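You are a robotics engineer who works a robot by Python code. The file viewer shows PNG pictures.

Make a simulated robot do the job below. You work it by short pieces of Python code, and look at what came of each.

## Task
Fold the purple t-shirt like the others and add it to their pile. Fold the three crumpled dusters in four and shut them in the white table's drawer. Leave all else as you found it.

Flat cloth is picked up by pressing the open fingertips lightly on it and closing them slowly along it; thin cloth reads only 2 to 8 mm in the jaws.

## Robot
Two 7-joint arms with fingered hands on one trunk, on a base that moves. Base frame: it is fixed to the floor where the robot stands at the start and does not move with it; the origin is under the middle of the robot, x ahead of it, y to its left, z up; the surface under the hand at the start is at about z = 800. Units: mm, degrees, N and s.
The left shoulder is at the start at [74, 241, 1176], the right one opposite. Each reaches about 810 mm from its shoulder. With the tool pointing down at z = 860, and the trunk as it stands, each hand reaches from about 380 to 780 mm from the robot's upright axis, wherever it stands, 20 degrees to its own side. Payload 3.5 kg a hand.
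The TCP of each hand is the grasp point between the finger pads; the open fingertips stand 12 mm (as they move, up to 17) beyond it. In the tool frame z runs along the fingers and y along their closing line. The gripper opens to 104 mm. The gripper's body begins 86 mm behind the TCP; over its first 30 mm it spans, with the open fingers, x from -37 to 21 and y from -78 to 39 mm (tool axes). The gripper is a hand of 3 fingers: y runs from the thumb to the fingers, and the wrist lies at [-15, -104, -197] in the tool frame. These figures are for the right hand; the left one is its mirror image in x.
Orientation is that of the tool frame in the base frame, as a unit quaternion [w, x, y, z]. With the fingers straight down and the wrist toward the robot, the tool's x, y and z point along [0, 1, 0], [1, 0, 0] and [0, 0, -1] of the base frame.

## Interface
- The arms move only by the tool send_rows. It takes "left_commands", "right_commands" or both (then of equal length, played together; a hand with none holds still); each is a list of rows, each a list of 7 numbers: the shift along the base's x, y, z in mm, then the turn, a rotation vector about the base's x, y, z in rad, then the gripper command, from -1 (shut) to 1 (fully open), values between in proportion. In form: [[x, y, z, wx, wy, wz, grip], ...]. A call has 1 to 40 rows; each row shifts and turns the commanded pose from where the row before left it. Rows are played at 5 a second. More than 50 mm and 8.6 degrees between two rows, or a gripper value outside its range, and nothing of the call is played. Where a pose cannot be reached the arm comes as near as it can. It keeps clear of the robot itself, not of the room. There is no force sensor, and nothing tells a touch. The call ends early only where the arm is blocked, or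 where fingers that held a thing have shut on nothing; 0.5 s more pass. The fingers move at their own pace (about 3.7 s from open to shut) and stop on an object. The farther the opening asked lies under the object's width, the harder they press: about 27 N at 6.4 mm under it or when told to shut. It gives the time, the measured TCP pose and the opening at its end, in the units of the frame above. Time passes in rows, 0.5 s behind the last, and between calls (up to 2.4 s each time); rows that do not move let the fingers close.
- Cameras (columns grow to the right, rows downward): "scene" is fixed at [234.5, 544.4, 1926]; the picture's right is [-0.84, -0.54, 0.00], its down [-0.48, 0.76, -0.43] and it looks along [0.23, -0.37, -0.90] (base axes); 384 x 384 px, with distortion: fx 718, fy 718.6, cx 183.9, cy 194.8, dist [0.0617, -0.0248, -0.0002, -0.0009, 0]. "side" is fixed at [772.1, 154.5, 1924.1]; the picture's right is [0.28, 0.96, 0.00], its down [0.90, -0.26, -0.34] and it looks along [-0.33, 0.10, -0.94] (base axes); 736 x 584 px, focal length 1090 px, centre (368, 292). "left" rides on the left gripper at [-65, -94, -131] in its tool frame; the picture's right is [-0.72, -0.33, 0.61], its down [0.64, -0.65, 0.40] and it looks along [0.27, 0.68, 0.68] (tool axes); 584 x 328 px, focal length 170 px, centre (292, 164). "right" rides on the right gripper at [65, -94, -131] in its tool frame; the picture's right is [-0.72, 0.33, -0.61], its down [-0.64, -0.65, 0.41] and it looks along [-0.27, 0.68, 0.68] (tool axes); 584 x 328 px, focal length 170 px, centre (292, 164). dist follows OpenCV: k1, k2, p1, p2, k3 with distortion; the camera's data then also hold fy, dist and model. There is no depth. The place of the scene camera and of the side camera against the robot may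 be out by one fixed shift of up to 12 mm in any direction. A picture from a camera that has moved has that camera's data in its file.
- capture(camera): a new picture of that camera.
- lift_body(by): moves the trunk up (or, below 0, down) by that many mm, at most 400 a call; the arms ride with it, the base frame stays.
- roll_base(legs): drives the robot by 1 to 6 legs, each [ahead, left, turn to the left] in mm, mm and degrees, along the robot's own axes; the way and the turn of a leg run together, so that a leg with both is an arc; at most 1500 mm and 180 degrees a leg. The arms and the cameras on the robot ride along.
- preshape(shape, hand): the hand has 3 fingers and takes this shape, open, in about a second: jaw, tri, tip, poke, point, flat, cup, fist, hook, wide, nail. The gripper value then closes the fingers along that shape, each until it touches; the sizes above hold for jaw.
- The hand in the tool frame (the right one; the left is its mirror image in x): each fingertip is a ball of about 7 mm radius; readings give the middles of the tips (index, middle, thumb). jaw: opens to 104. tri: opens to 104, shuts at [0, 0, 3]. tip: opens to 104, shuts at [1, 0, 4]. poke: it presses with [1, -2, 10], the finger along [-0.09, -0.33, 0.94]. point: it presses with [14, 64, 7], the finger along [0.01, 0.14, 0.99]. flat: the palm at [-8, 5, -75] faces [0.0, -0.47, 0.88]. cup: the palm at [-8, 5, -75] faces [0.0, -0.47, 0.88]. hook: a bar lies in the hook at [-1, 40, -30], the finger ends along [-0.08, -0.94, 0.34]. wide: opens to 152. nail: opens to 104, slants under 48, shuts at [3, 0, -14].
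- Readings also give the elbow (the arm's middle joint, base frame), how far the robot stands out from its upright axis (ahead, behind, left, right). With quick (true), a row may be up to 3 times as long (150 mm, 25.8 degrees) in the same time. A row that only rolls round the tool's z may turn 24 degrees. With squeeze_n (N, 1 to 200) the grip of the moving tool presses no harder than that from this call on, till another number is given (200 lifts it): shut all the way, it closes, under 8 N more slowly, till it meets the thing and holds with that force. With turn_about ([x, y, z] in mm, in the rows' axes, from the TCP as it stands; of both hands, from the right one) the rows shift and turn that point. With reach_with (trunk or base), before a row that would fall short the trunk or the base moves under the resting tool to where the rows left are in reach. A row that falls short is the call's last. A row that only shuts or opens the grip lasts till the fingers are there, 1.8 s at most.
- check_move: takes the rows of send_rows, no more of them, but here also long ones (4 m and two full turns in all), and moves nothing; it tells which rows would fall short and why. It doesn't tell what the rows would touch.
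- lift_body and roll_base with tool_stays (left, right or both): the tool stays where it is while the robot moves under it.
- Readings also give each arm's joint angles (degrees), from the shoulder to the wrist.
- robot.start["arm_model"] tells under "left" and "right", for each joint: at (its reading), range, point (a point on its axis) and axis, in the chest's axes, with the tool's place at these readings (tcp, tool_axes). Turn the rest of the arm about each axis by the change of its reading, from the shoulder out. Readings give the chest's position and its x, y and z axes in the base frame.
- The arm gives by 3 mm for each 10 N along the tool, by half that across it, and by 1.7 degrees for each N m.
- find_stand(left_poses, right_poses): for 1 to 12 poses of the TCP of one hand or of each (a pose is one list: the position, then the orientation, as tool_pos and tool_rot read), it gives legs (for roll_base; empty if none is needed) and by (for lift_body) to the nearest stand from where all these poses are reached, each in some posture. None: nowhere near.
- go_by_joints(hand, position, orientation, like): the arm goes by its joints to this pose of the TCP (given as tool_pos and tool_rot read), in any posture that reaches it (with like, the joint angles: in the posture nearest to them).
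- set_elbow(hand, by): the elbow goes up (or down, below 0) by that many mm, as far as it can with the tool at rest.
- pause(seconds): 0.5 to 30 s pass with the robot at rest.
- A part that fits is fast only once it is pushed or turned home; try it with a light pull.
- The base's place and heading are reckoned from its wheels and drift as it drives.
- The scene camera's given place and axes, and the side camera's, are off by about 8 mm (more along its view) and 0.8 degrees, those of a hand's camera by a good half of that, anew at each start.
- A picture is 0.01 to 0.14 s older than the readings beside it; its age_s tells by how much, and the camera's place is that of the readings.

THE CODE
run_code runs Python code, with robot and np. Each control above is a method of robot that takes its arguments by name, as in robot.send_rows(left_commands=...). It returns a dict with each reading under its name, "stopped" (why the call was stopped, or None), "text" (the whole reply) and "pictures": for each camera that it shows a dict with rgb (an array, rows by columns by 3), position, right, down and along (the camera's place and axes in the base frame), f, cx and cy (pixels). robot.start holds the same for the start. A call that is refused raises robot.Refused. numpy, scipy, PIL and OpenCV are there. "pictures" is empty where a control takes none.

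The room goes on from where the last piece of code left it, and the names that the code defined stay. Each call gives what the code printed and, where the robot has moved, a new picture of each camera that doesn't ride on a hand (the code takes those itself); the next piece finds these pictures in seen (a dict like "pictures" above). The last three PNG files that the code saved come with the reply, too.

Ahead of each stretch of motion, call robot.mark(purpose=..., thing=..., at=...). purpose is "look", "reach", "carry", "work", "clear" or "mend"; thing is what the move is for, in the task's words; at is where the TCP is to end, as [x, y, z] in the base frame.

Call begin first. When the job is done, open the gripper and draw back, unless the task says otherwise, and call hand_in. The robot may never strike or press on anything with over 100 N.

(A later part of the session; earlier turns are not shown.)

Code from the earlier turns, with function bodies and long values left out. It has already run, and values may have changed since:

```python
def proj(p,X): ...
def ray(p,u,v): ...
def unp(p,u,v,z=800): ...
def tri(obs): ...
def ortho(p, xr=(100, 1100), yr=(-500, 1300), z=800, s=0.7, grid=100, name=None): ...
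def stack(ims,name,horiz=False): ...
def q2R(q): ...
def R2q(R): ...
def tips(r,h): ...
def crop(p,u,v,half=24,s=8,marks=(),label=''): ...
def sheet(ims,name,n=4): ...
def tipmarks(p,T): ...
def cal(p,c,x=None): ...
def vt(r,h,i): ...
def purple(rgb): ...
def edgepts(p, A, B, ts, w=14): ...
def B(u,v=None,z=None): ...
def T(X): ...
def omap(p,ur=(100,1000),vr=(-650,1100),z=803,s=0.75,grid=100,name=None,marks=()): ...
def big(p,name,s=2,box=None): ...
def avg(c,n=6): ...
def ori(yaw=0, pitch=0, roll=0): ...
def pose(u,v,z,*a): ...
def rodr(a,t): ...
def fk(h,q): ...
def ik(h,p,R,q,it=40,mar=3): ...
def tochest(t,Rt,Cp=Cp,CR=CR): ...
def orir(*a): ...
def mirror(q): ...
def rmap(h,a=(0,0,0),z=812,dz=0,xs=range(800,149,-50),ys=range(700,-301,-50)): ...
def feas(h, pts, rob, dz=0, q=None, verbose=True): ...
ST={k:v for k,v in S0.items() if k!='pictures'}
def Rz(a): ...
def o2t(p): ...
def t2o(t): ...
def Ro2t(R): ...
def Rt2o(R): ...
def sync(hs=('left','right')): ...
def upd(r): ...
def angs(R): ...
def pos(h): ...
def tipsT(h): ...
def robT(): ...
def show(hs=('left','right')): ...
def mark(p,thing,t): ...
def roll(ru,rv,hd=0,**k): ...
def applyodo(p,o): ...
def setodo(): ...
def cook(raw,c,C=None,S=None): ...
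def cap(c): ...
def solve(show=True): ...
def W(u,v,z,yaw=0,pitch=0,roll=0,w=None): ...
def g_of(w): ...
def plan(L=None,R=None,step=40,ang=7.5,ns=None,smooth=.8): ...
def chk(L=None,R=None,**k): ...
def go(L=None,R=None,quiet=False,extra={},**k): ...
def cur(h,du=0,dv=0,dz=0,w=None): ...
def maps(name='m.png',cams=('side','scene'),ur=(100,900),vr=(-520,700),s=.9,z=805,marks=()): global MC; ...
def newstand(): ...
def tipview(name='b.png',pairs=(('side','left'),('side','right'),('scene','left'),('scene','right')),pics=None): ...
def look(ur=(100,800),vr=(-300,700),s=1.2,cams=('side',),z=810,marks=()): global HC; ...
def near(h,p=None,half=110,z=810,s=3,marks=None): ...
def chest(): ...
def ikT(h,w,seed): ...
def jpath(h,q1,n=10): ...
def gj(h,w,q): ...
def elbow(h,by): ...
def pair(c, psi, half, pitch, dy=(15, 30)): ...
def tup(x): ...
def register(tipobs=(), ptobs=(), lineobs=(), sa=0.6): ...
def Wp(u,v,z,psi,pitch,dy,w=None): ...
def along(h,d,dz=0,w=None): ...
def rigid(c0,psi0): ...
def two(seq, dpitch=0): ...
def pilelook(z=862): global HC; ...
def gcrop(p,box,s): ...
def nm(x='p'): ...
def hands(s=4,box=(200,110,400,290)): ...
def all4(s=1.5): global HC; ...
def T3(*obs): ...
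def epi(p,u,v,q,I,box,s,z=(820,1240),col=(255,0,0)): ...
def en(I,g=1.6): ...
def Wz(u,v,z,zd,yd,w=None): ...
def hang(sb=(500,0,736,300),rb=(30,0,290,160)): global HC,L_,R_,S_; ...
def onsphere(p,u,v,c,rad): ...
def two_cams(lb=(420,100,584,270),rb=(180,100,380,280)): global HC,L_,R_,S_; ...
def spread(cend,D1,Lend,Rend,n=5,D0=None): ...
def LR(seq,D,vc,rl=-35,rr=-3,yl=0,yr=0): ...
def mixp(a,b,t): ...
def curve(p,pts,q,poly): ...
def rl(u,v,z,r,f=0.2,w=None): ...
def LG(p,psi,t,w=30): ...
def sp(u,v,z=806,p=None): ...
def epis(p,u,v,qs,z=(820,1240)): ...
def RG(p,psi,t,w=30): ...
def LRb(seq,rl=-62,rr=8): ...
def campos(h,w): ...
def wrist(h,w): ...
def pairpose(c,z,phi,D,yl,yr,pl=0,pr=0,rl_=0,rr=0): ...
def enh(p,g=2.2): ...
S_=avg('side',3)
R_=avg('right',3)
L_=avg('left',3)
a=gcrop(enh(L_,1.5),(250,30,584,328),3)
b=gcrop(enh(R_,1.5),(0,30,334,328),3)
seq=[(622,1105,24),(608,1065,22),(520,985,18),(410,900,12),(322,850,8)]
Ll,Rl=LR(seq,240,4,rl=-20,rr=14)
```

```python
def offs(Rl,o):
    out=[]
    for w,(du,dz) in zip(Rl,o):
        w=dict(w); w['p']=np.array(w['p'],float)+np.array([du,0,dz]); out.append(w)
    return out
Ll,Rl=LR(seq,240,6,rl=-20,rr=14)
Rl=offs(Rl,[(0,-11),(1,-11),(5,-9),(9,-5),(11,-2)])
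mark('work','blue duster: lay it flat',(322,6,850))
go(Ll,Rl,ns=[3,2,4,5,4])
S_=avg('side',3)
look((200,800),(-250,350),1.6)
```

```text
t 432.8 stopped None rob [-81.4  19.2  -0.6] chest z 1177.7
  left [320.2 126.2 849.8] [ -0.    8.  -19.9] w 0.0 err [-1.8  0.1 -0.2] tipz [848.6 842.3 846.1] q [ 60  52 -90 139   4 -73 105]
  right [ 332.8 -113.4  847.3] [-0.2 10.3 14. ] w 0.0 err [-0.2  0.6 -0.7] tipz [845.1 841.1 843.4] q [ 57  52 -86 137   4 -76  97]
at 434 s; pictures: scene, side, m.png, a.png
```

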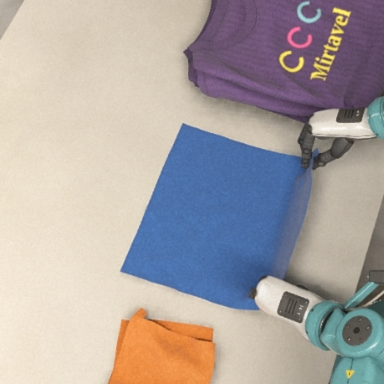

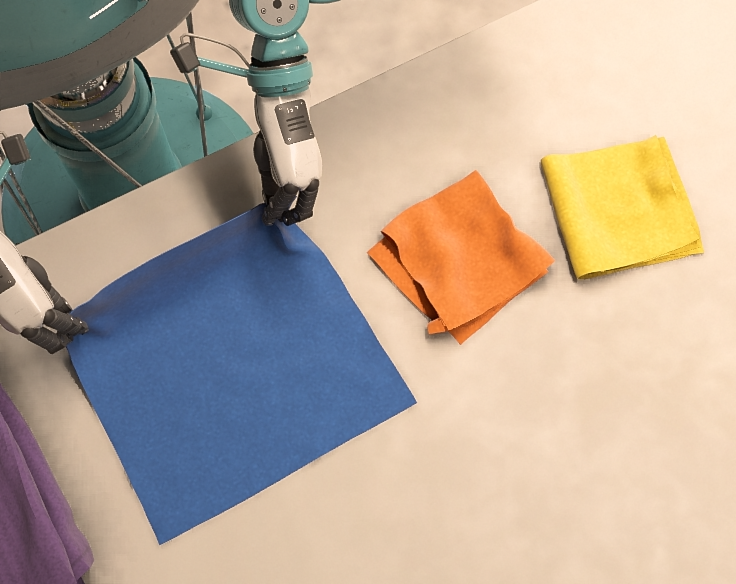

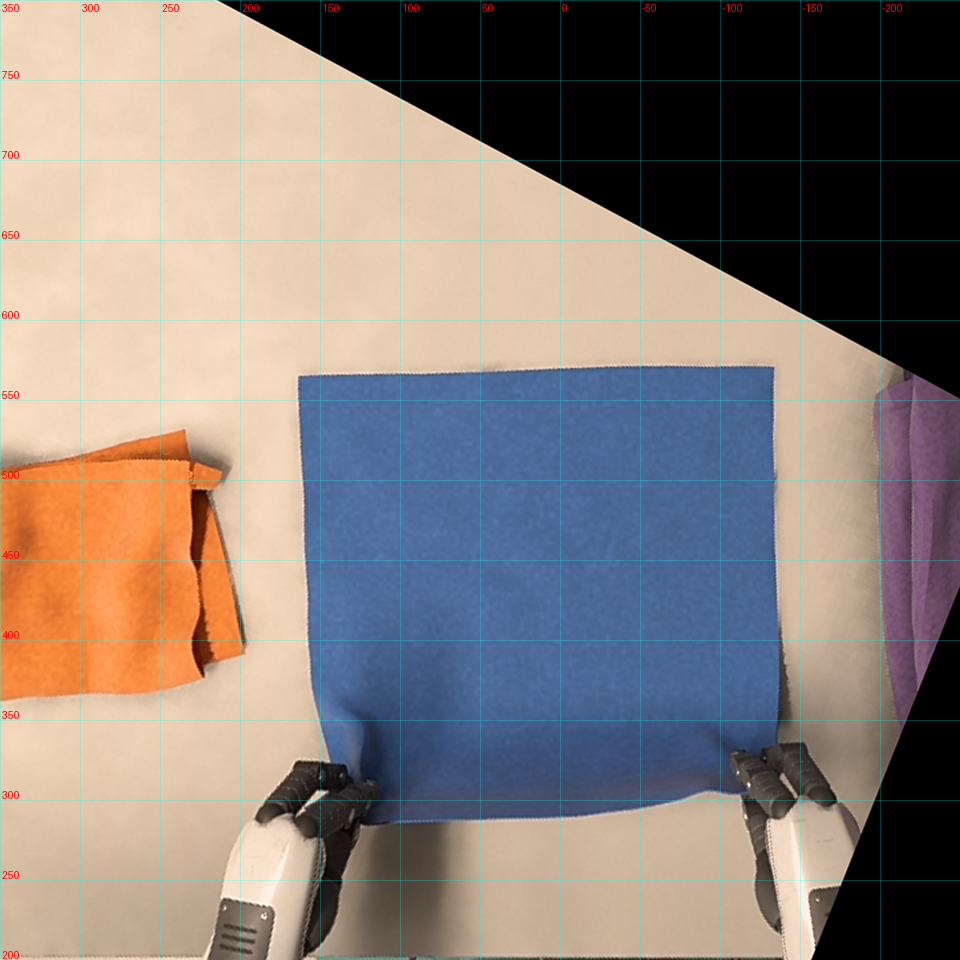

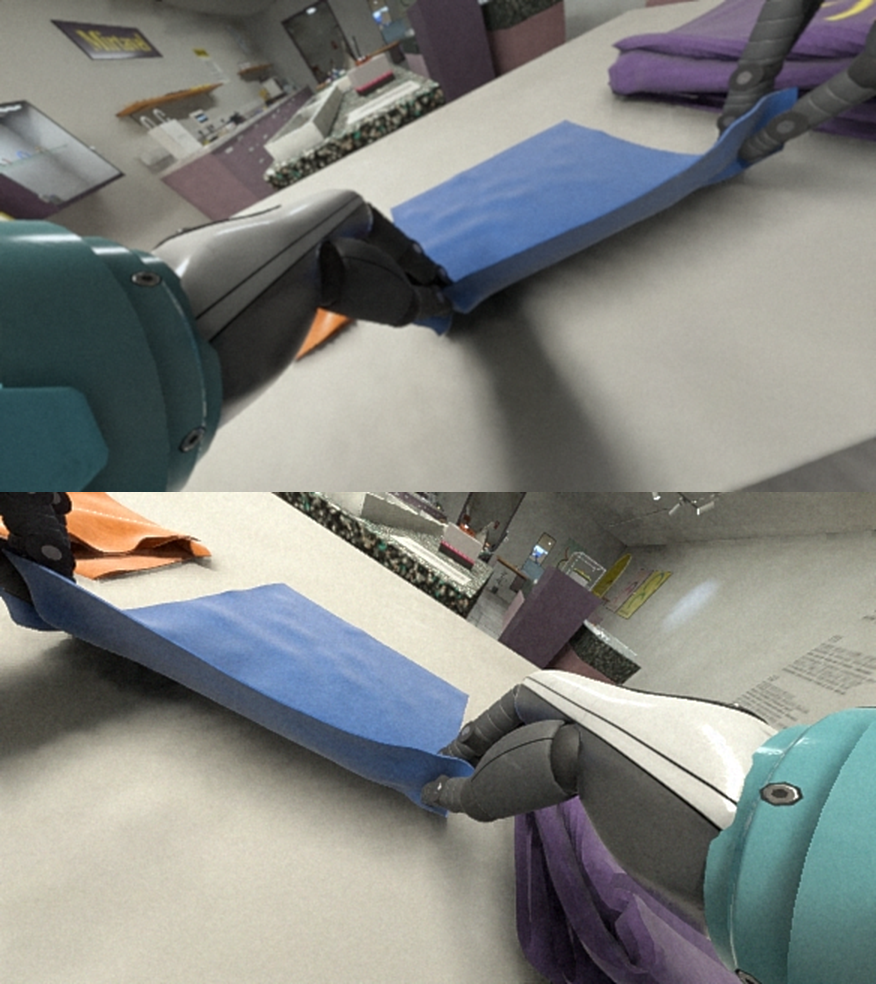

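```python
cl=T(unp(S_,416.5,403,803)); cr=T(unp(S_,160.5,544.5,803)); print(cl,cr)
C_=avg('scene',3); print(T(unp(C_,120.5,271,803)),T(unp(C_,183,123,803)))
seq=[(352,893,2),(415,920,-6),(482,902,-12),(522,856,-16),(cl[0]-25,828,-18)]
Ll,Rl=LR(seq,240,7.5,rl=-20,rr=14)
Rl=offs(Rl,[(6,-6),(2,-7),(-2,-5),(-4,-2),(cr[0]-cl[0]-9,0)])
for l,r in zip(Ll,Rl): print(np.round(l['p']),np.round(r['p']))
chk(Ll,Rl,ns=[3,3,3,3,3])
```

```text
[563.37225904 163.86455022 803.        ] [ 569.06316424 -133.57687962  803.        ]
[564.41757076 163.33664932 803.        ] [ 569.63402675 -135.51021361  803.        ]
[352. 128. 893.] [ 358. -112.  887.]
[415. 128. 920.] [ 417. -112.  913.]
[482. 128. 902.] [ 480. -112.  897.]
[522. 128. 856.] [ 518. -112.  854.]
[538. 128. 828.] [ 535. -112.  828.]
15 rows: every row is in reach
at 434 s; pictures: scene, side
```

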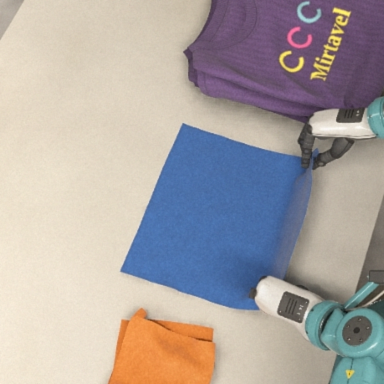

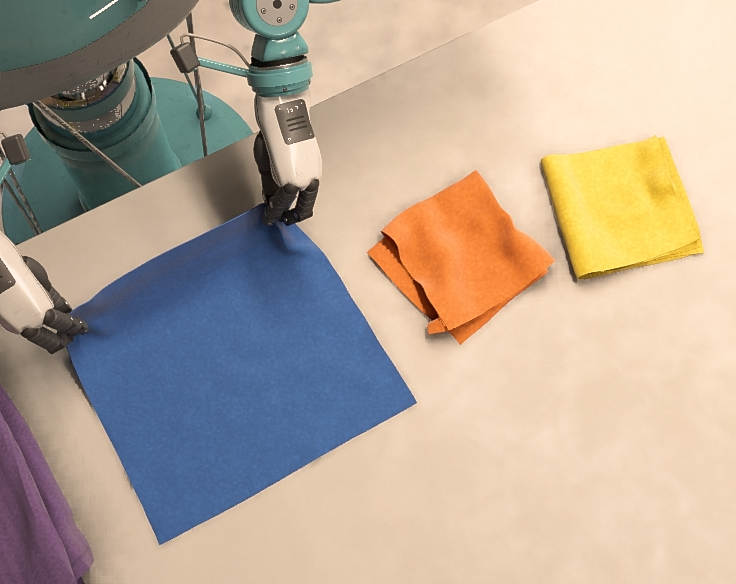

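```python
mark('work','blue duster: first fold',(537,8,828))
go(Ll,Rl,ns=[3,3,3,3,3])
S_=avg('side',3)
look((300,700),(-220,250),2.2)
```

```text
t 437.2 stopped None rob [-81.4  19.2  -0.6] chest z 1178.3
  left [536.4 128.1 828.2] [ -0.  -18.  -19.8] w 0.0 err [-2.   0.6  0.2] tipz [826.7 818.7 825.6] q [ 78  25 -81  62  78 -55  38]
  right [ 534.6 -111.4  827.1] [ -0.3 -16.1  14.3] w 0.0 err [-0.5  1.1 -0.9] tipz [822.8 821.9 826.2] q [ 76  25 -77  65  68 -59  42]
at 438 s; pictures: scene, side, m.png, a.png
```

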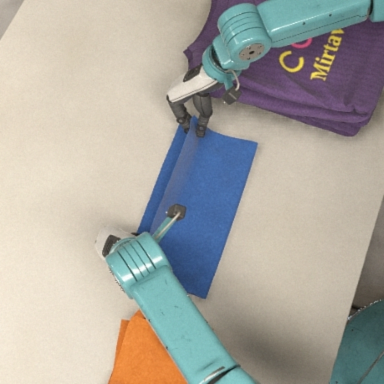

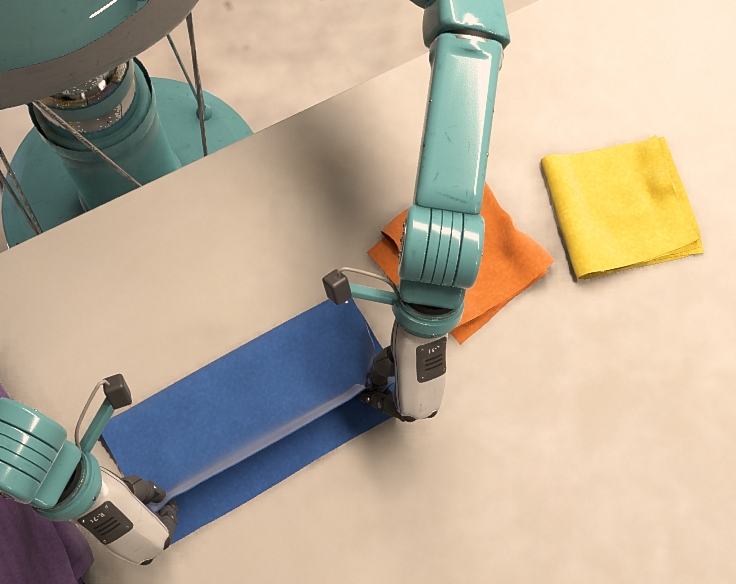

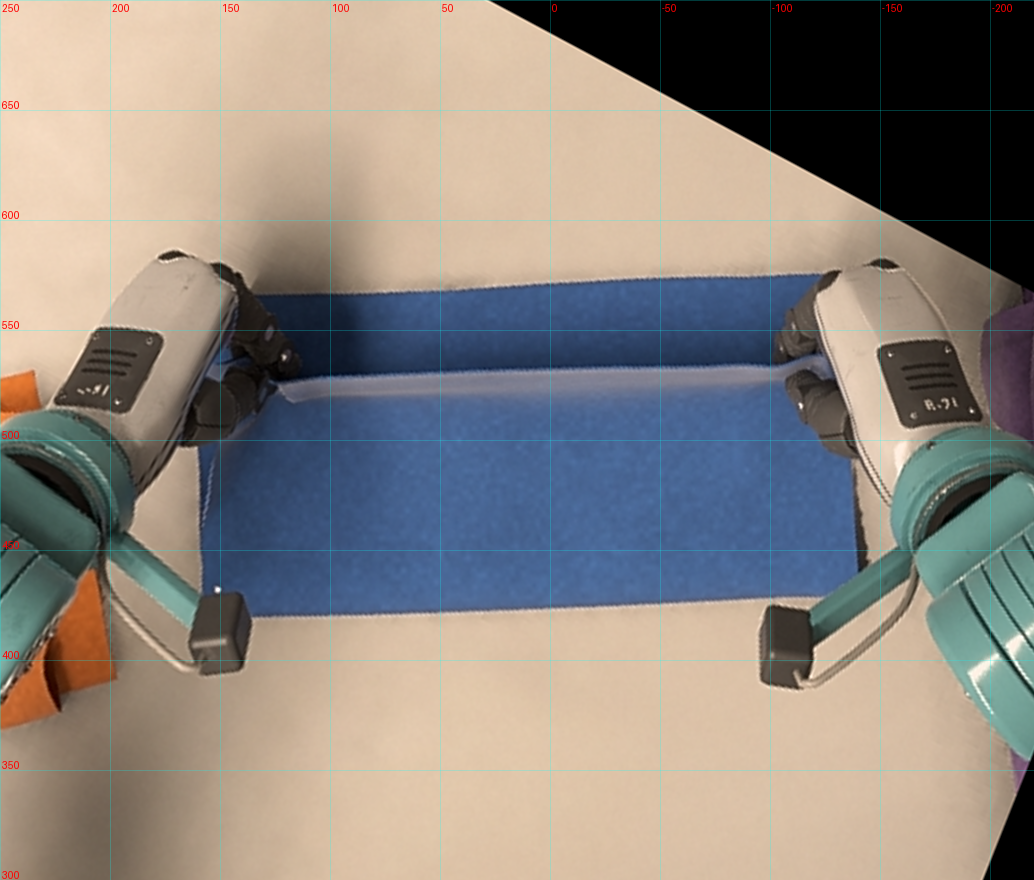

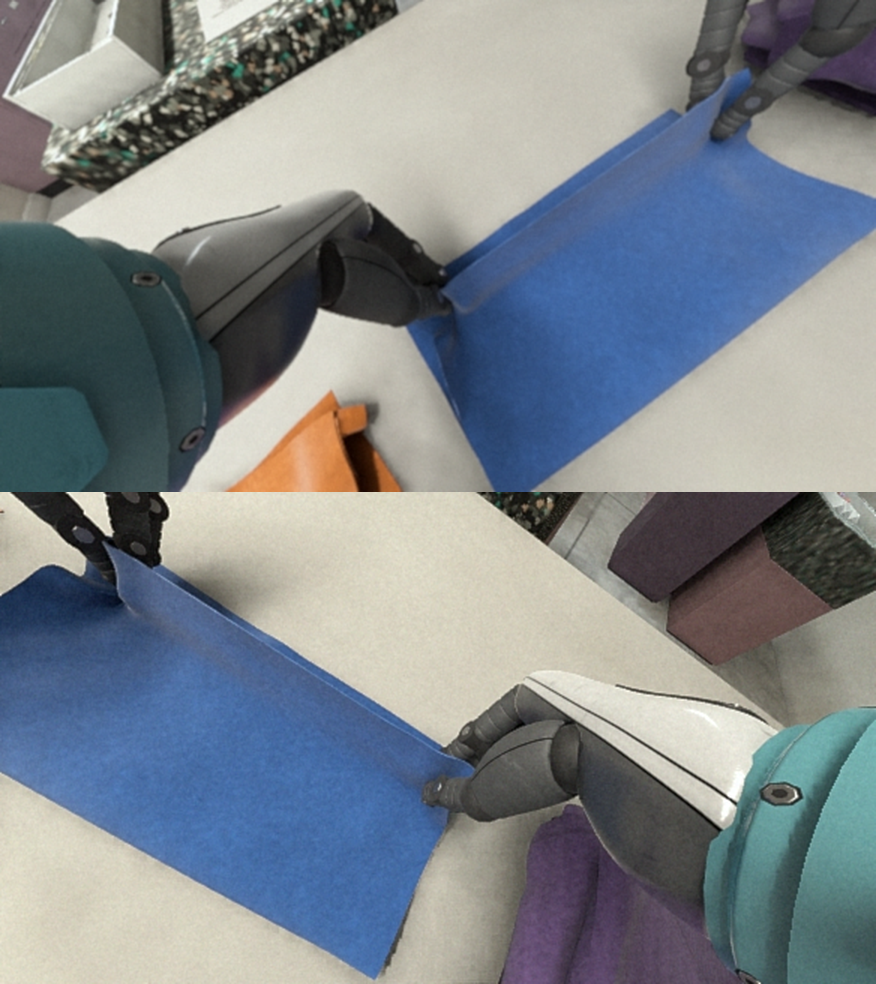

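```python
mark('clear','blue duster: let go of the first fold',(570,8,900))
Lw=[cur('left',10,1,2,w=22),cur('left',33,3,12,w=28),cur('left',42,12,70,w=34)]
Rw=[cur('right',10,-1,2,w=22),cur('right',36,-3,13,w=28),cur('right',45,-6,70,w=34)]
go(Lw,Rw,ns=[5,4,3])
S_=avg('side',3)
look((300,700),(-220,250),2.2)
```

```text
t 441.3 stopped None rob [-81.4  19.2  -0.6] chest z 1177.8
  left [578.9 140.5 898.1] [ -0.  -18.  -19.6] w 34.6 err [-1.5  0.9  0.1] tipz [888.8 883.4 901.9] q [ 86  20 -78  48  85 -62  29]
  right [ 580.2 -117.6  896.9] [ -0.3 -16.1  14.2] w 33.6 err [ 0.1  0.9 -1.1] tipz [887.7 884.4 899.8] q [ 85  19 -75  50  75 -65  31]
at 441 s; pictures: scene, side, m.png, a.png
```

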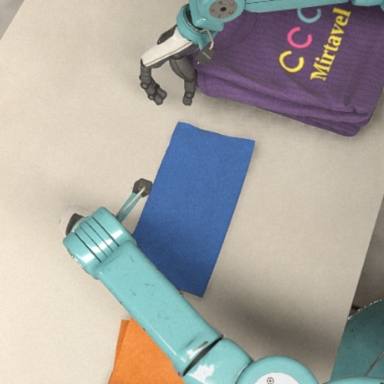

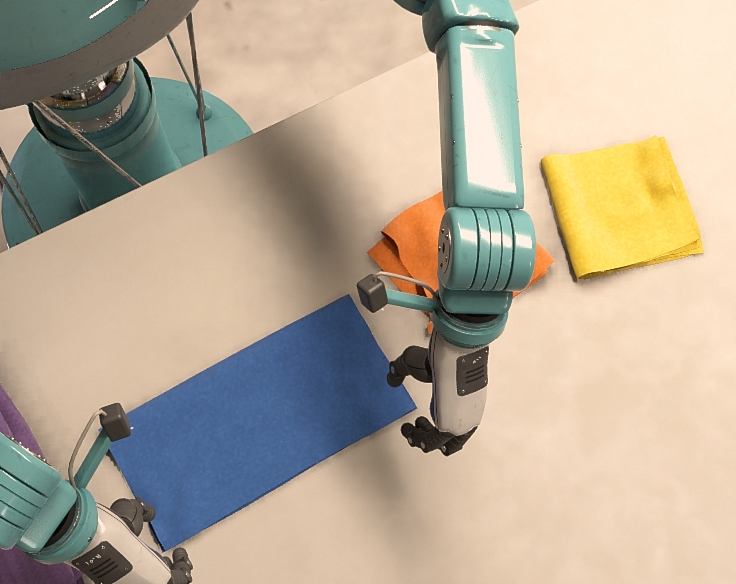

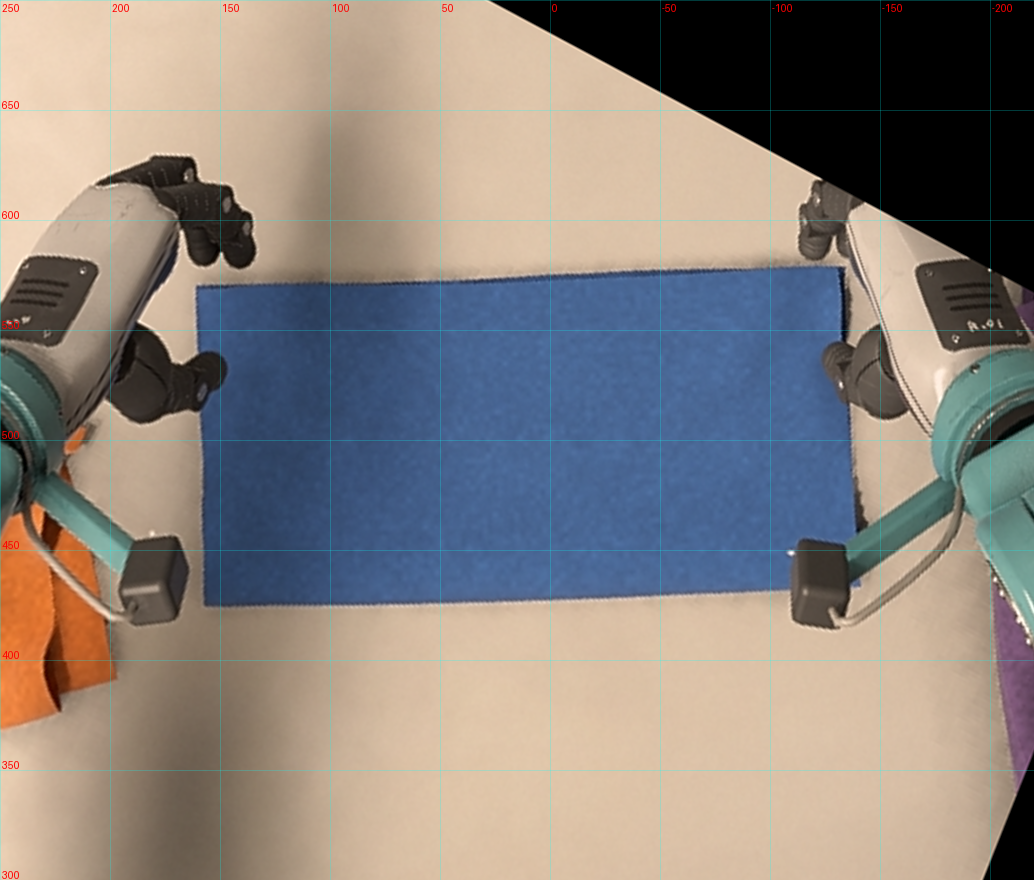

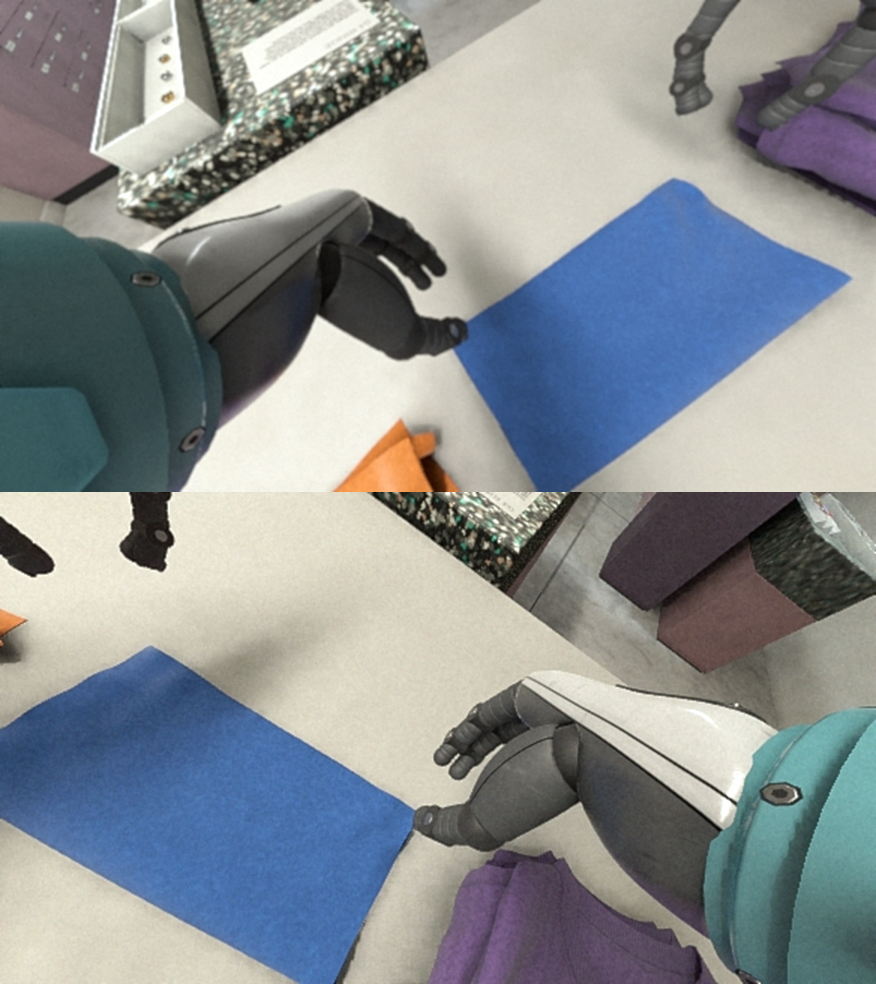

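```python
C_=avg('scene',3)
print([np.round(T(unp(S_,*p,805)),1) for p in [(349,294.5),(416,409),(163,549.5)]])
print([np.round(T(unp(C_,*p,805)),1) for p in [(177.5,122),(255,140.5),(203,297)]])
pts=[W(505,-110,860,90,1.3,0,w=38),W(505,-108,812,90,1.3,0,w=38),W(505,-70,870,90,-3,0,w=0),W(503,10,912,90,-10,0,w=0),W(501,85,875,90,-18,0,w=0),W(500,125,828,90,-25,0,w=0),W(499,195,822,90,-25,0,w=20)]
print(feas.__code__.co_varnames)
for rob in [(-81,19,-0.6),(-20,19,0),(-20,100,0),(-20,150,0)]:
    print(rob); 
    try: feas('right',pts,rob)
    except Exception as e: print('ERR',e)
```

```text
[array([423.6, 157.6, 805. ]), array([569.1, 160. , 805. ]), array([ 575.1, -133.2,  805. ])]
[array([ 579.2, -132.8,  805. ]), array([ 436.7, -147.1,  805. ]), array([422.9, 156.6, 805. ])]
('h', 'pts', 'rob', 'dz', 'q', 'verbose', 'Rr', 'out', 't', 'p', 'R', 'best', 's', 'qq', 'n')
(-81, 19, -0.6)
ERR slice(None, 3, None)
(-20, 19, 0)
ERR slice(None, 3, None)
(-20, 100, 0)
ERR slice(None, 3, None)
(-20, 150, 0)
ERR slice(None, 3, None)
at 441 s; pictures: none, as the robot has not moved
```

```python
pts=[(505,-110,860,90,1.3,0),(505,-108,812,90,1.3,0),(505,-70,870,90,-3,0),(503,10,912,90,-10,0),(501,85,875,90,-18,0),(500,125,828,90,-25,0),(499,195,822,90,-25,0)]
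for rob in [(-81,19,-0.6),(-20,19,0),(-20,100,0),(-20,150,0)]:
    print(rob); 
    try: feas('right',pts,rob)
    except Exception as e: print('ERR',e)
print(chk(None,[W(*p,w=38) for p in pts]))
```

```text
(-81, 19, -0.6)
right (505, -110, 860, 90, 1.3, 0) err 0.5 [ 71.  20. -54.  54.  90. -78. -69.]
right (505, -108, 812, 90, 1.3, 0) err 0.1 [ 68.  17. -54.  46.  89. -75. -76.]
right (505, -70, 870, 90, -3, 0) err 0.0 [ 74.  15. -57.  54.  86. -78. -62.]
right (503, 10, 912, 90, -10, 0) err 0.1 [ 82.   2. -62.  47.  81. -80. -52.]
right (501, 85, 875, 90, -18, 0) err 14.0 [ 89. -20. -67.   5.  79. -73. -66.]
right (500, 125, 828, 90, -25, 0) err 38.9 [ 84. -20. -90.  25.  88. -63. -48.]
right (499, 195, 822, 90, -25, 0) err 71.8 [ 80. -20. -81.  32.  74. -59. -40.]
(-20, 19, 0)
right (505, -110, 860, 90, 1.3, 0) err 0.1 [ 61.  31. -51.  80.  87. -77. -56.]
right (505, -108, 812, 90, 1.3, 0) err 0.0 [ 58.  29. -52.  75.  86. -73. -62.]
right (505, -70, 870, 90, -3, 0) err 0.3 [ 65.  26. -55.  80.  82. -78. -48.]
right (503, 10, 912, 90, -10, 0) err 0.0 [ 74.  12. -61.  75.  76. -83. -36.]
right (501, 85, 875, 90, -18, 0) err 0.0 [ 77.  -5. -68.  55.  70. -81. -36.]
right (500, 125, 828, 90, -25, 0) err 6.7 [ 83. -20. -90.  31.  86. -70. -40.]
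right (499, 195, 822, 90, -25, 0) err 43.4 [ 83. -20. -94.  39.  85. -60. -31.]
(-20, 100, 0)
right (505, -110, 860, 90, 1.3, 0) err 0.3 [ 60.  40. -49.  78.  94. -80. -66.]
right (505, -108, 812, 90, 1.3, 0) err 0.0 [ 57.  37. -50.  72.  92. -76. -71.]
right (505, -70, 870, 90, -3, 0) err 0.3 [ 64.  36. -53.  81.  88. -80. -56.]
right (503, 10, 912, 90, -10, 0) err 0.0 [ 73.  25. -59.  82.  81. -84. -41.]
right (501, 85, 875, 90, -18, 0) err 0.0 [ 75.  10. -67.  71.  73. -83. -35.]
right (500, 125, 828, 90, -25, 0) err 0.5 [ 75.  -3. -73.  55.  67. -81. -36.]
right (499, 195, 822, 90, -25, 0) err 1.8 [ 83. -20. -90.  29.  86. -70. -42.]
(-20, 150, 0)
right (505, -110, 860, 90, 1.3, 0) err 0.1 [ 60.  44. -48.  74.  97. -82. -73.]
right (505, -108, 812, 90, 1.3, 0) err 0.1 [ 57.  41. -49.  68.  96. -78. -78.]
right (505, -70, 870, 90, -3, 0) err 0.4 [ 63.  41. -52.  79.  92. -81. -63.]
right (503, 10, 912, 90, -10, 0) err 0.0 [ 72.  31. -57.  84.  84. -85. -45.]
right (501, 85, 875, 90, -18, 0) err 0.0 [ 74.  18. -66.  77.  75. -84. -37.]
right (500, 125, 828, 90, -25, 0) err 0.3 [ 73.   7. -72.  65.  68. -82. -36.]
right (499, 195, 822, 90, -25, 0) err 0.4 [ 75.  -7. -73.  49.  67. -79. -37.]
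27 rows: right hand would fall short: row 23, 24, 25, 26, 27 (row 23: the arm is stretched; short by 26.0 mm and 2.0 degrees; no clear posture reaches the last pose from here; it does with the base 71.0 mm ahead and 71.0 to the left and the trunk moved by -150.0; with reach_with the robot looks for a place from which the rows are in reach)
False
at 441 s; pictures: scene, side
```

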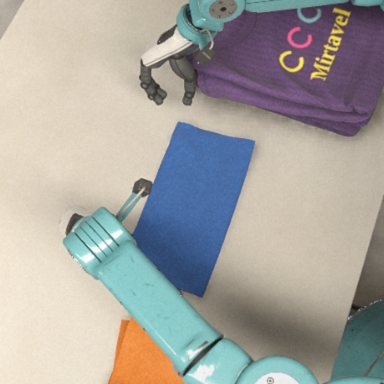

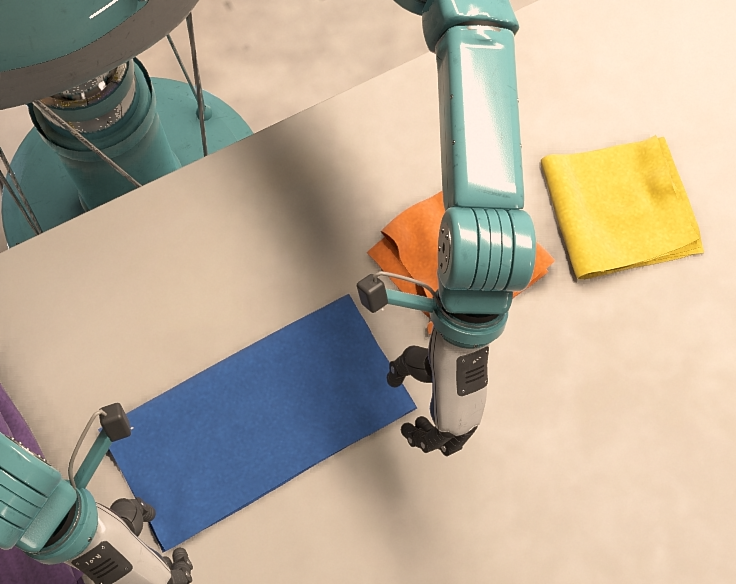

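```python
fold=[(505,-108,812,90,1.3,0),(503,10,912,90,-10,0),(500,125,828,90,-25,0),(499,195,822,90,-25,0)]
hnd=[(150,550,735,0,40,0),(40,550,735,0,40,0),(-80,550,735,0,40,0)]
trL=[(440,60,812,0,0,0),(375,300,812,0,0,0),(400,450,812,0,0,0),(260,470,812,0,0,0),(120,470,800,0,0,0),(40,470,710,0,10,0),(40,660,710,0,10,0),(260,660,812,0,0,0)]
for rob in [(-130,130,35),(-160,150,30),(-120,120,20)]:
    print(rob); feas('right',fold,rob); feas('left',hnd,rob); feas('left',trL,rob)
print({k:v for k,v in ST.items() if k not in('text','pictures')}.keys())
```

```text
(-130, 130, 35)
right (505, -108, 812, 90, 1.3, 0) err 0.5 [-60. 125. -20.  65.  43.  62.  38.]
right (503, 10, 912, 90, -10, 0) err 0.3 [-36. 144. -21.  89.  28.  43.  63.]
right (500, 125, 828, 90, -25, 0) err 0.0 [-60. 144.  20.  79. -36.  35. 128.]
right (499, 195, 822, 90, -25, 0) err 0.3 [ 59.  35. -43.  70.  60. -87. -35.]
left (150, 550, 735, 0, 40, 0) err 0.1 [  8.  44. -38.  95.  25.   9.  10.]
left (40, 550, 735, 0, 40, 0) err 0.0 [-14.  54. -28. 102.  27.  21.   8.]
left (-80, 550, 735, 0, 40, 0) err 0.1 [-39.  62. -17. 101.  30.  41.   5.]
left (440, 60, 812, 0, 0, 0) err 298.5 [  73.  -20. -101.   50.   36.  -75.   77.]
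left (375, 300, 812, 0, 0, 0) err 0.3 [ 79.  -6. -98.  70.  43. -54.  57.]
left (400, 450, 812, 0, 0, 0) err 0.0 [ 82.   4. -96.  56.  62. -41.  30.]
left (260, 470, 812, 0, 0, 0) err 0.0 [  83.   31. -102.  100.   42.  -47.   54.]
left (120, 470, 800, 0, 0, 0) err 0.1 [  76.   53. -105.  128.   24.  -51.   63.]
left (40, 470, 710, 0, 10, 0) err 0.4 [  48.   62. -103.  122.  -25.  -38.   84.]
left (40, 660, 710, 0, 10, 0) err 0.1 [ 53.  70. -93.  95. -25.   1.  90.]
left (260, 660, 812, 0, 0, 0) err 0.4 [  99.   34. -127.   72.  106.  -18.   -3.]
(-160, 150, 30)
right (505, -108, 812, 90, 1.3, 0) err 0.0 [ 52.  67. -51.  44. 122. -76. -98.]
right (503, 10, 912, 90, -10, 0) err 0.0 [ 67.  67. -54.  74. 100. -78. -59.]
right (500, 125, 828, 90, -25, 0) err 0.4 [ 72.  43. -66.  63.  79. -77. -44.]
right (499, 195, 822, 90, -25, 0) err 0.3 [ 75.  30. -67.  52.  76. -77. -43.]
left (150, 550, 735, 0, 40, 0) err 0.0 [  1.  39. -29.  97.  20.   6.  10.]
left (40, 550, 735, 0, 40, 0) err 0.0 [-21.  47. -18. 105.  21.  17.   9.]
left (-80, 550, 735, 0, 40, 0) err 0.0 [-45.  52.  -7. 104.  22.  36.   7.]
left (440, 60, 812, 0, 0, 0) err 299.7 [  78.  -20. -111.   45.   51.  -71.   79.]
left (375, 300, 812, 0, 0, 0) err 0.5 [  86.   -8. -108.   65.   50.  -48.   64.]
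left (400, 450, 812, 0, 0, 0) err 0.0 [  87.    4. -107.   54.   69.  -36.   36.]
left (260, 470, 812, 0, 0, 0) err 0.0 [  93.   29. -116.  100.   41.  -42.   69.]
left (120, 470, 800, 0, 0, 0) err 0.1 [  88.   49. -119.  128.   19.  -52.   79.]
left (40, 470, 710, 0, 10, 0) err 0.2 [  61.   58. -120.  123.  -29.  -48.   98.]
left (40, 660, 710, 0, 10, 0) err 0.2 [  59.   73. -103.   99.  -49.   -8.  119.]
left (260, 660, 812, 0, 0, 0) err 0.4 [ 104.   34. -137.   75.  102.  -13.    9.]
(-120, 120, 20)
right (505, -108, 812, 90, 1.3, 0) err 0.0 [ 53.  56. -44.  58. 106. -75. -84.]
right (503, 10, 912, 90, -10, 0) err 0.0 [ 70.  49. -53.  77.  89. -82. -50.]
right (500, 125, 828, 90, -25, 0) err 0.0 [ 74.  24. -66.  58.  72. -80. -41.]
right (499, 195, 822, 90, -25, 0) err 0.0 [ 78.   9. -67.  39.  71. -77. -44.]
left (150, 550, 735, 0, 40, 0) err 0.1 [-23.  43.  -9. 101.  19.  16.  14.]
left (40, 550, 735, 0, 40, 0) err 0.0 [-44.  45.   1. 103.  20.  31.  13.]
left (-80, 550, 735, 0, 40, 0) err 0.0 [-61.  44.   6.  95.  18.  51.  13.]
left (440, 60, 812, 0, 0, 0) err 123.8 [ 63. -20. -71.  50.  11. -70.  60.]
left (375, 300, 812, 0, 0, 0) err 0.2 [ 56.  15. -67.  93.  22. -73.  48.]
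left (400, 450, 812, 0, 0, 0) err 0.2 [ 60.  29. -62.  84.  38. -60.  30.]
left (260, 470, 812, 0, 0, 0) err 0.1 [ 45.  53. -59. 117.  34. -61.  42.]
left (120, 470, 800, 0, 0, 0) err 0.4 [ 25.  75. -59. 139.  16. -52.  59.]
left (40, 470, 710, 0, 10, 0) err 0.0 [ -3.  75. -61. 126. -45. -38.  98.]
left (40, 660, 710, 0, 10, 0) err 0.1 [-35.  81. -13.  99.  59.  11.   5.]
left (260, 660, 812, 0, 0, 0) err 0.0 [ 37.  58. -35.  90.  64. -51.  -3.]
dict_keys(['stopped', 'time', 'left_tool_pos', 'left_tool_rot', 'left_grip_width', 'left_shape', 'left_fingertips', 'left_joint angles', 'left_elbow', 'right_tool_pos', 'right_tool_rot', 'right_grip_width', 'right_shape', 'right_fingertips', 'right_joint angles', 'right_elbow', 'trunk travel left (down, up)', 'robot x, y, heading', 'stands out', 'chest position', 'chest axes', 'arm_model', "left joints allow a turn about the tool's z of", "right joints allow a turn about the tool's z of", 'left hand out of reach, approached as far as the arm can'])
at 441 s; pictures: none, as the robot has not moved
```

```python
mark('reach','blue duster: right edge for the second fold',(506,-106,850))
Rw=[W(530,-110,890,55,-5,5,w=38),W(506,-106,860,92,1.3,0,w=38)]
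go(None,Rw,ns=[7,5])
r=roll(-112,125,20,tool_stays='right')
show()
```

```text
t 444.5 stopped None rob [-81.4  19.2  -0.6] chest z 1177.7
  right [ 506.1 -104.3  859.5] [92.1  1.2  0.1] w 37.8 err [ 0.   1.7 -0.5] tipz [856.2 856.2 855.3] q [ 76  20 -64  50  99 -75 -73]
t 448.1 stopped None rob [-113.2  126.5   19.8] chest z 1178.2
  left [465.5 468.6 898. ] [ 20.2 -18.  -19.6] w 34.6 err [0. 0. 0.] tipz [888.8 883.4 901.8] q [ 86  20 -78  48  85 -62  28]
  right [ 505.1 -107.7  859.4] [91.6  1.3  0.2] w 37.8 err [0. 0. 0.] tipz [856.2 856.2 855.1] q [ 61  62 -54  65 112 -76 -81]
t 448.1 stopped None rob [-113.2  126.5   19.8] chest z 1178.2
  left [465.5 468.6 898. ] [ 20.2 -18.  -19.6] w 34.6 err [0. 0. 0.] tipz [888.8 883.4 901.8] q [ 86  20 -78  48  85 -62  28]
  right [ 505.1 -107.7  859.4] [91.6  1.3  0.2] w 37.8 err [0. 0. 0.] tipz [856.2 856.2 855.1] q [ 61  62 -54  65 112 -76 -81]
at 448 s; pictures: scene, side
```

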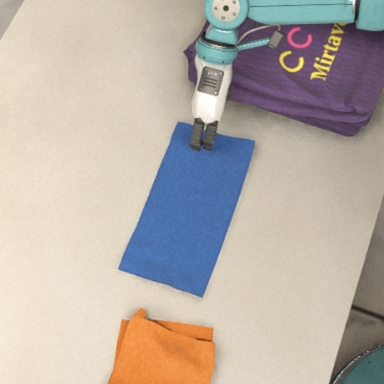

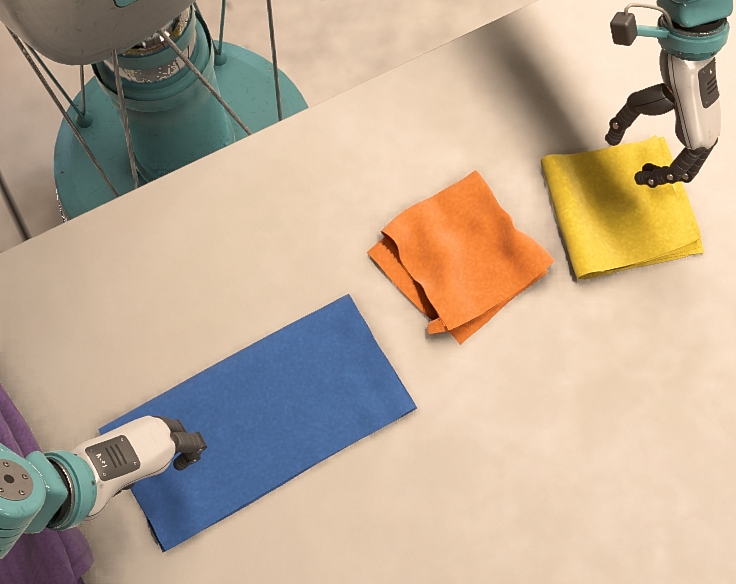

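```python
newstand()
S_=avg('side',3); C_=avg('scene',3); R_=avg('right',3); L_=avg('left',3)
tipview('b.png',pairs=(('side','left'),('side','right'),('scene','right')),pics={'side':S_,'scene':C_})
omap(R_,(400,620),(-200,200),805,2.5,50,'a.png')
```

```text
at 448 s; pictures: b.png, a.png
```

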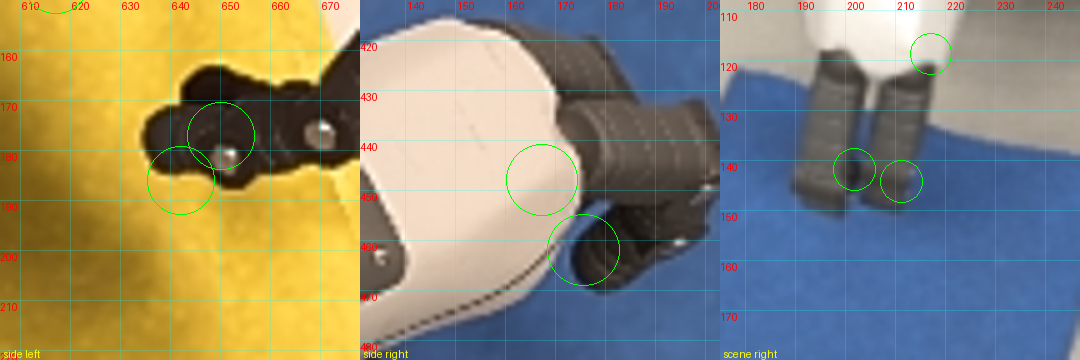

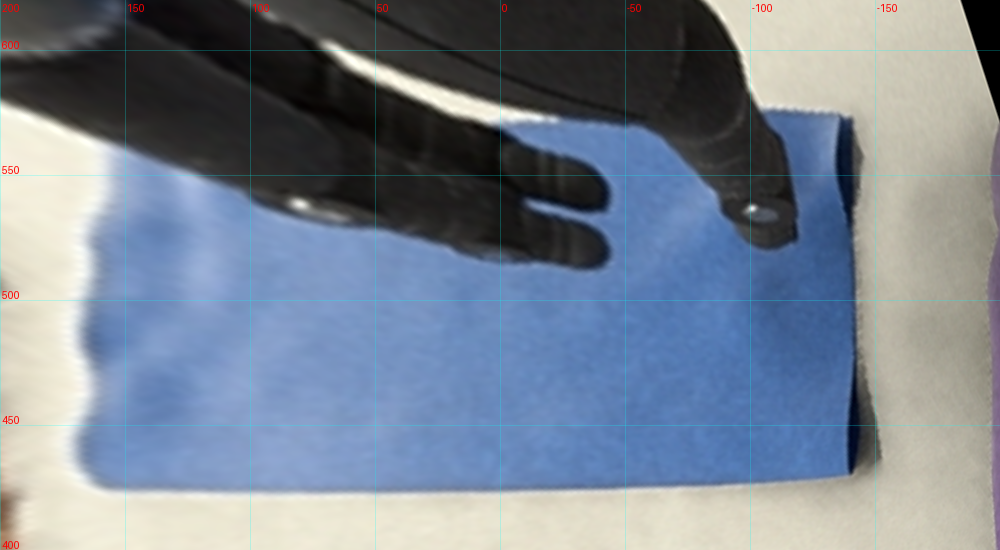

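```python
register(tipobs=[(S_,'left',0,641,178),(S_,'left',1,649,170),(S_,'right',1,180,463.5),(C_,'right',0,207.5,145.5),(C_,'right',1,195,144)])
S_=avg('side',3); C_=avg('scene',3); R_=avg('right',3); L_=avg('left',3)
show()
tipview('b.png',pairs=(('side','left'),('side','right'),('scene','right')),pics={'side':S_,'scene':C_})
omap(R_,(400,620),(-200,200),805,2.5,50,'a.png')
```

```text
odo [-10.63  14.19  -1.79] -> [-8.33  8.11 -0.65] res [ 0.  -0.8  1.9  0.3  0.6  0.2  0.1  0.8  0.   0.4  0.   1.9 -0.4] rob [-113.1  118.4   20.9]
t 448.1 stopped None rob [-113.1  118.4   20.9] chest z 1178.2
  left [458.7 471.9 898. ] [ 21.3 -18.  -19.6] w 34.6 err [0. 0. 0.] tipz [888.8 883.4 901.8] q [ 86  20 -78  48  85 -62  28]
  right [ 509.7 -103.5  859.4] [92.7  1.3  0.2] w 37.8 err [0. 0. 0.] tipz [856.2 856.2 855.1] q [ 61  62 -54  65 112 -76 -81]
at 448 s; pictures: b.png, a.png
```

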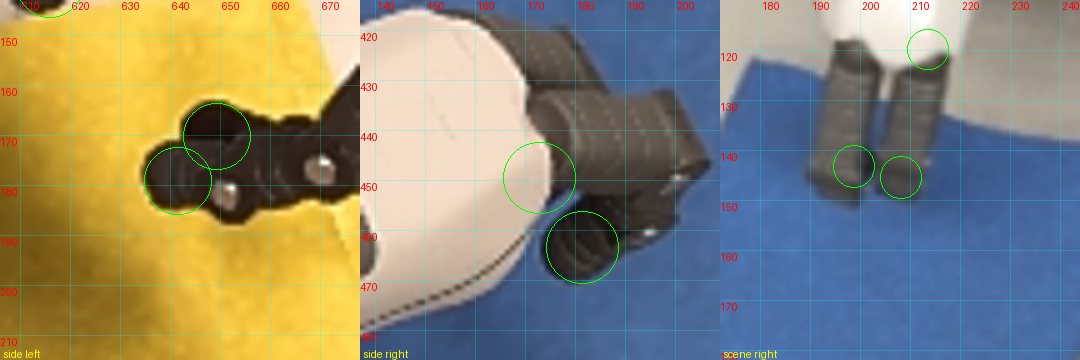

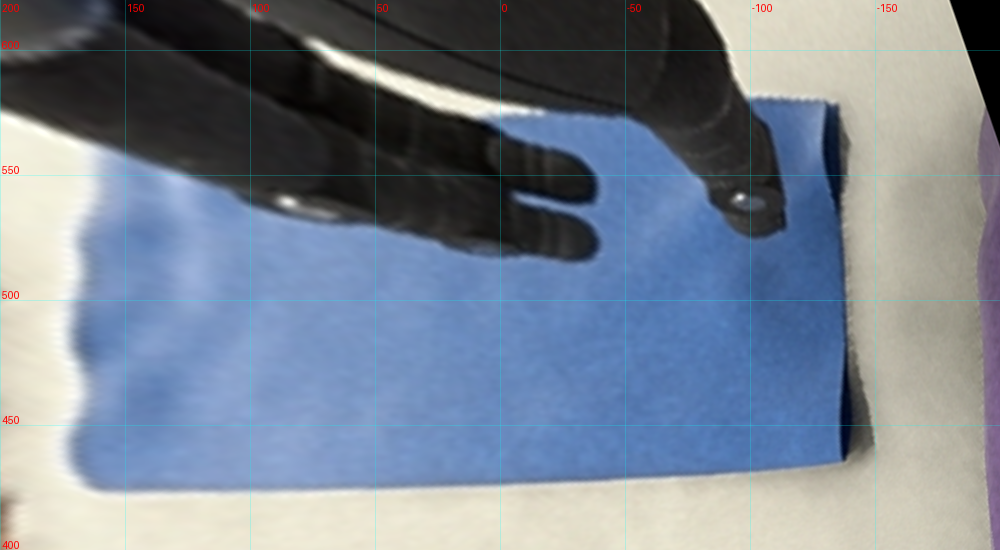

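```python
go(None,[W(507,-107.5,825,92,1.3,0,w=38),W(507,-107.5,811,92,1.3,0,w=38)],ns=[3,3])
R_=avg('right',2)
big(R_,'a.png',3,(150,100,450,300))
```

```text
t 449.5 stopped None rob [-113.1  118.5   20.9] chest z 1178.3
  right [ 507.2 -107.2  813.7] [92.1  1.3  0.1] w 38.1 err [0.2 0.3 2.7] tipz [810.5 810.5 809.4] q [ 56  60 -53  60 112 -73 -86]
at 450 s; pictures: scene, side, a.png
```

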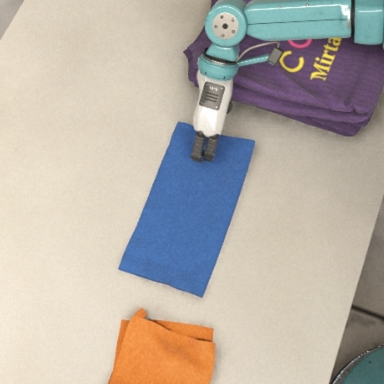

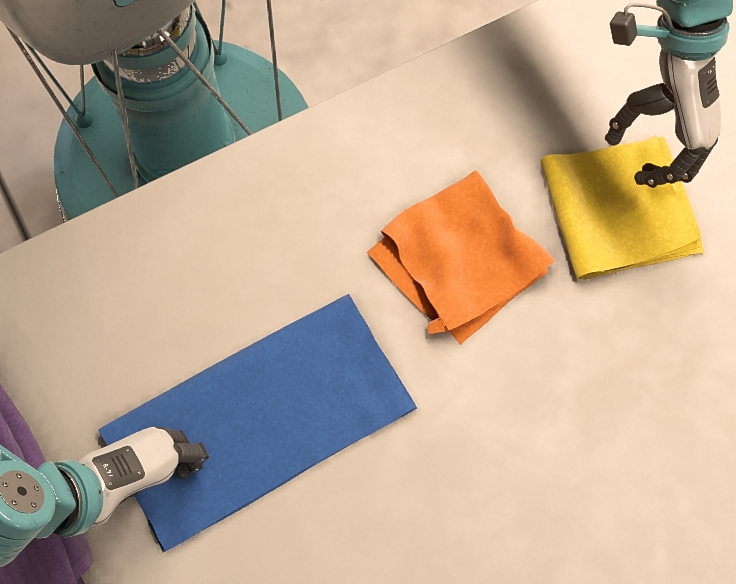

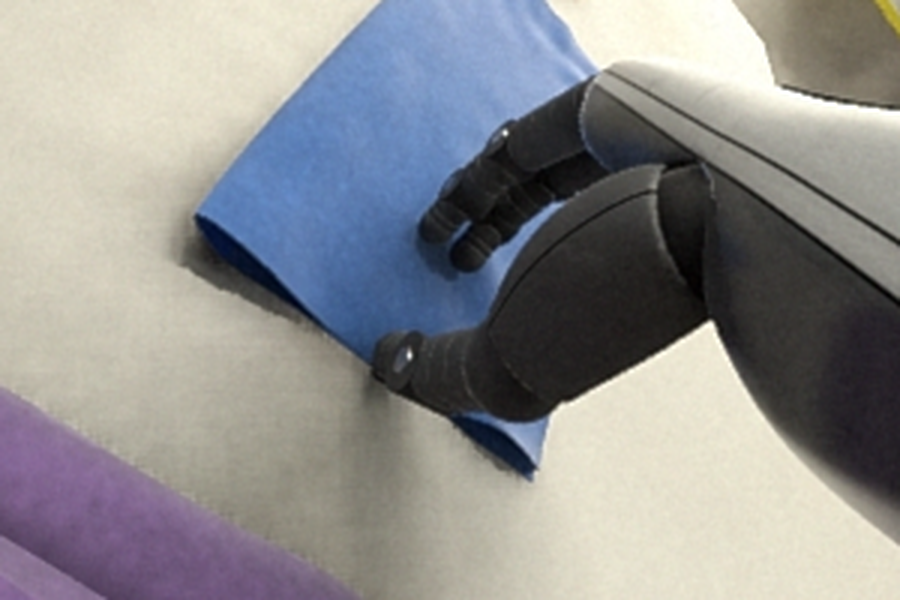

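```python
mark('work','blue duster: second fold',(498,130,828))
go(None,[W(507,-106,811.3,92,4,0,w=0),W(507,-106,811.3,92,4,0,w=0)],ns=[12,1],smooth=0)
R_=avg('right',2)
big(R_,'a.png',3,(150,100,450,300))
```

```text
t 452.6 stopped None rob [-113.1  118.5   20.9] chest z 1178.2
  right [ 507.6 -105.9  812.1] [92.   3.7  0.2] w 5.1 err [0.6 0.1 0.8] tipz [809.4 810.2 812.5] q [ 55  59 -52  58 115 -73 -89]
at 453 s; pictures: scene, side, a.png
```

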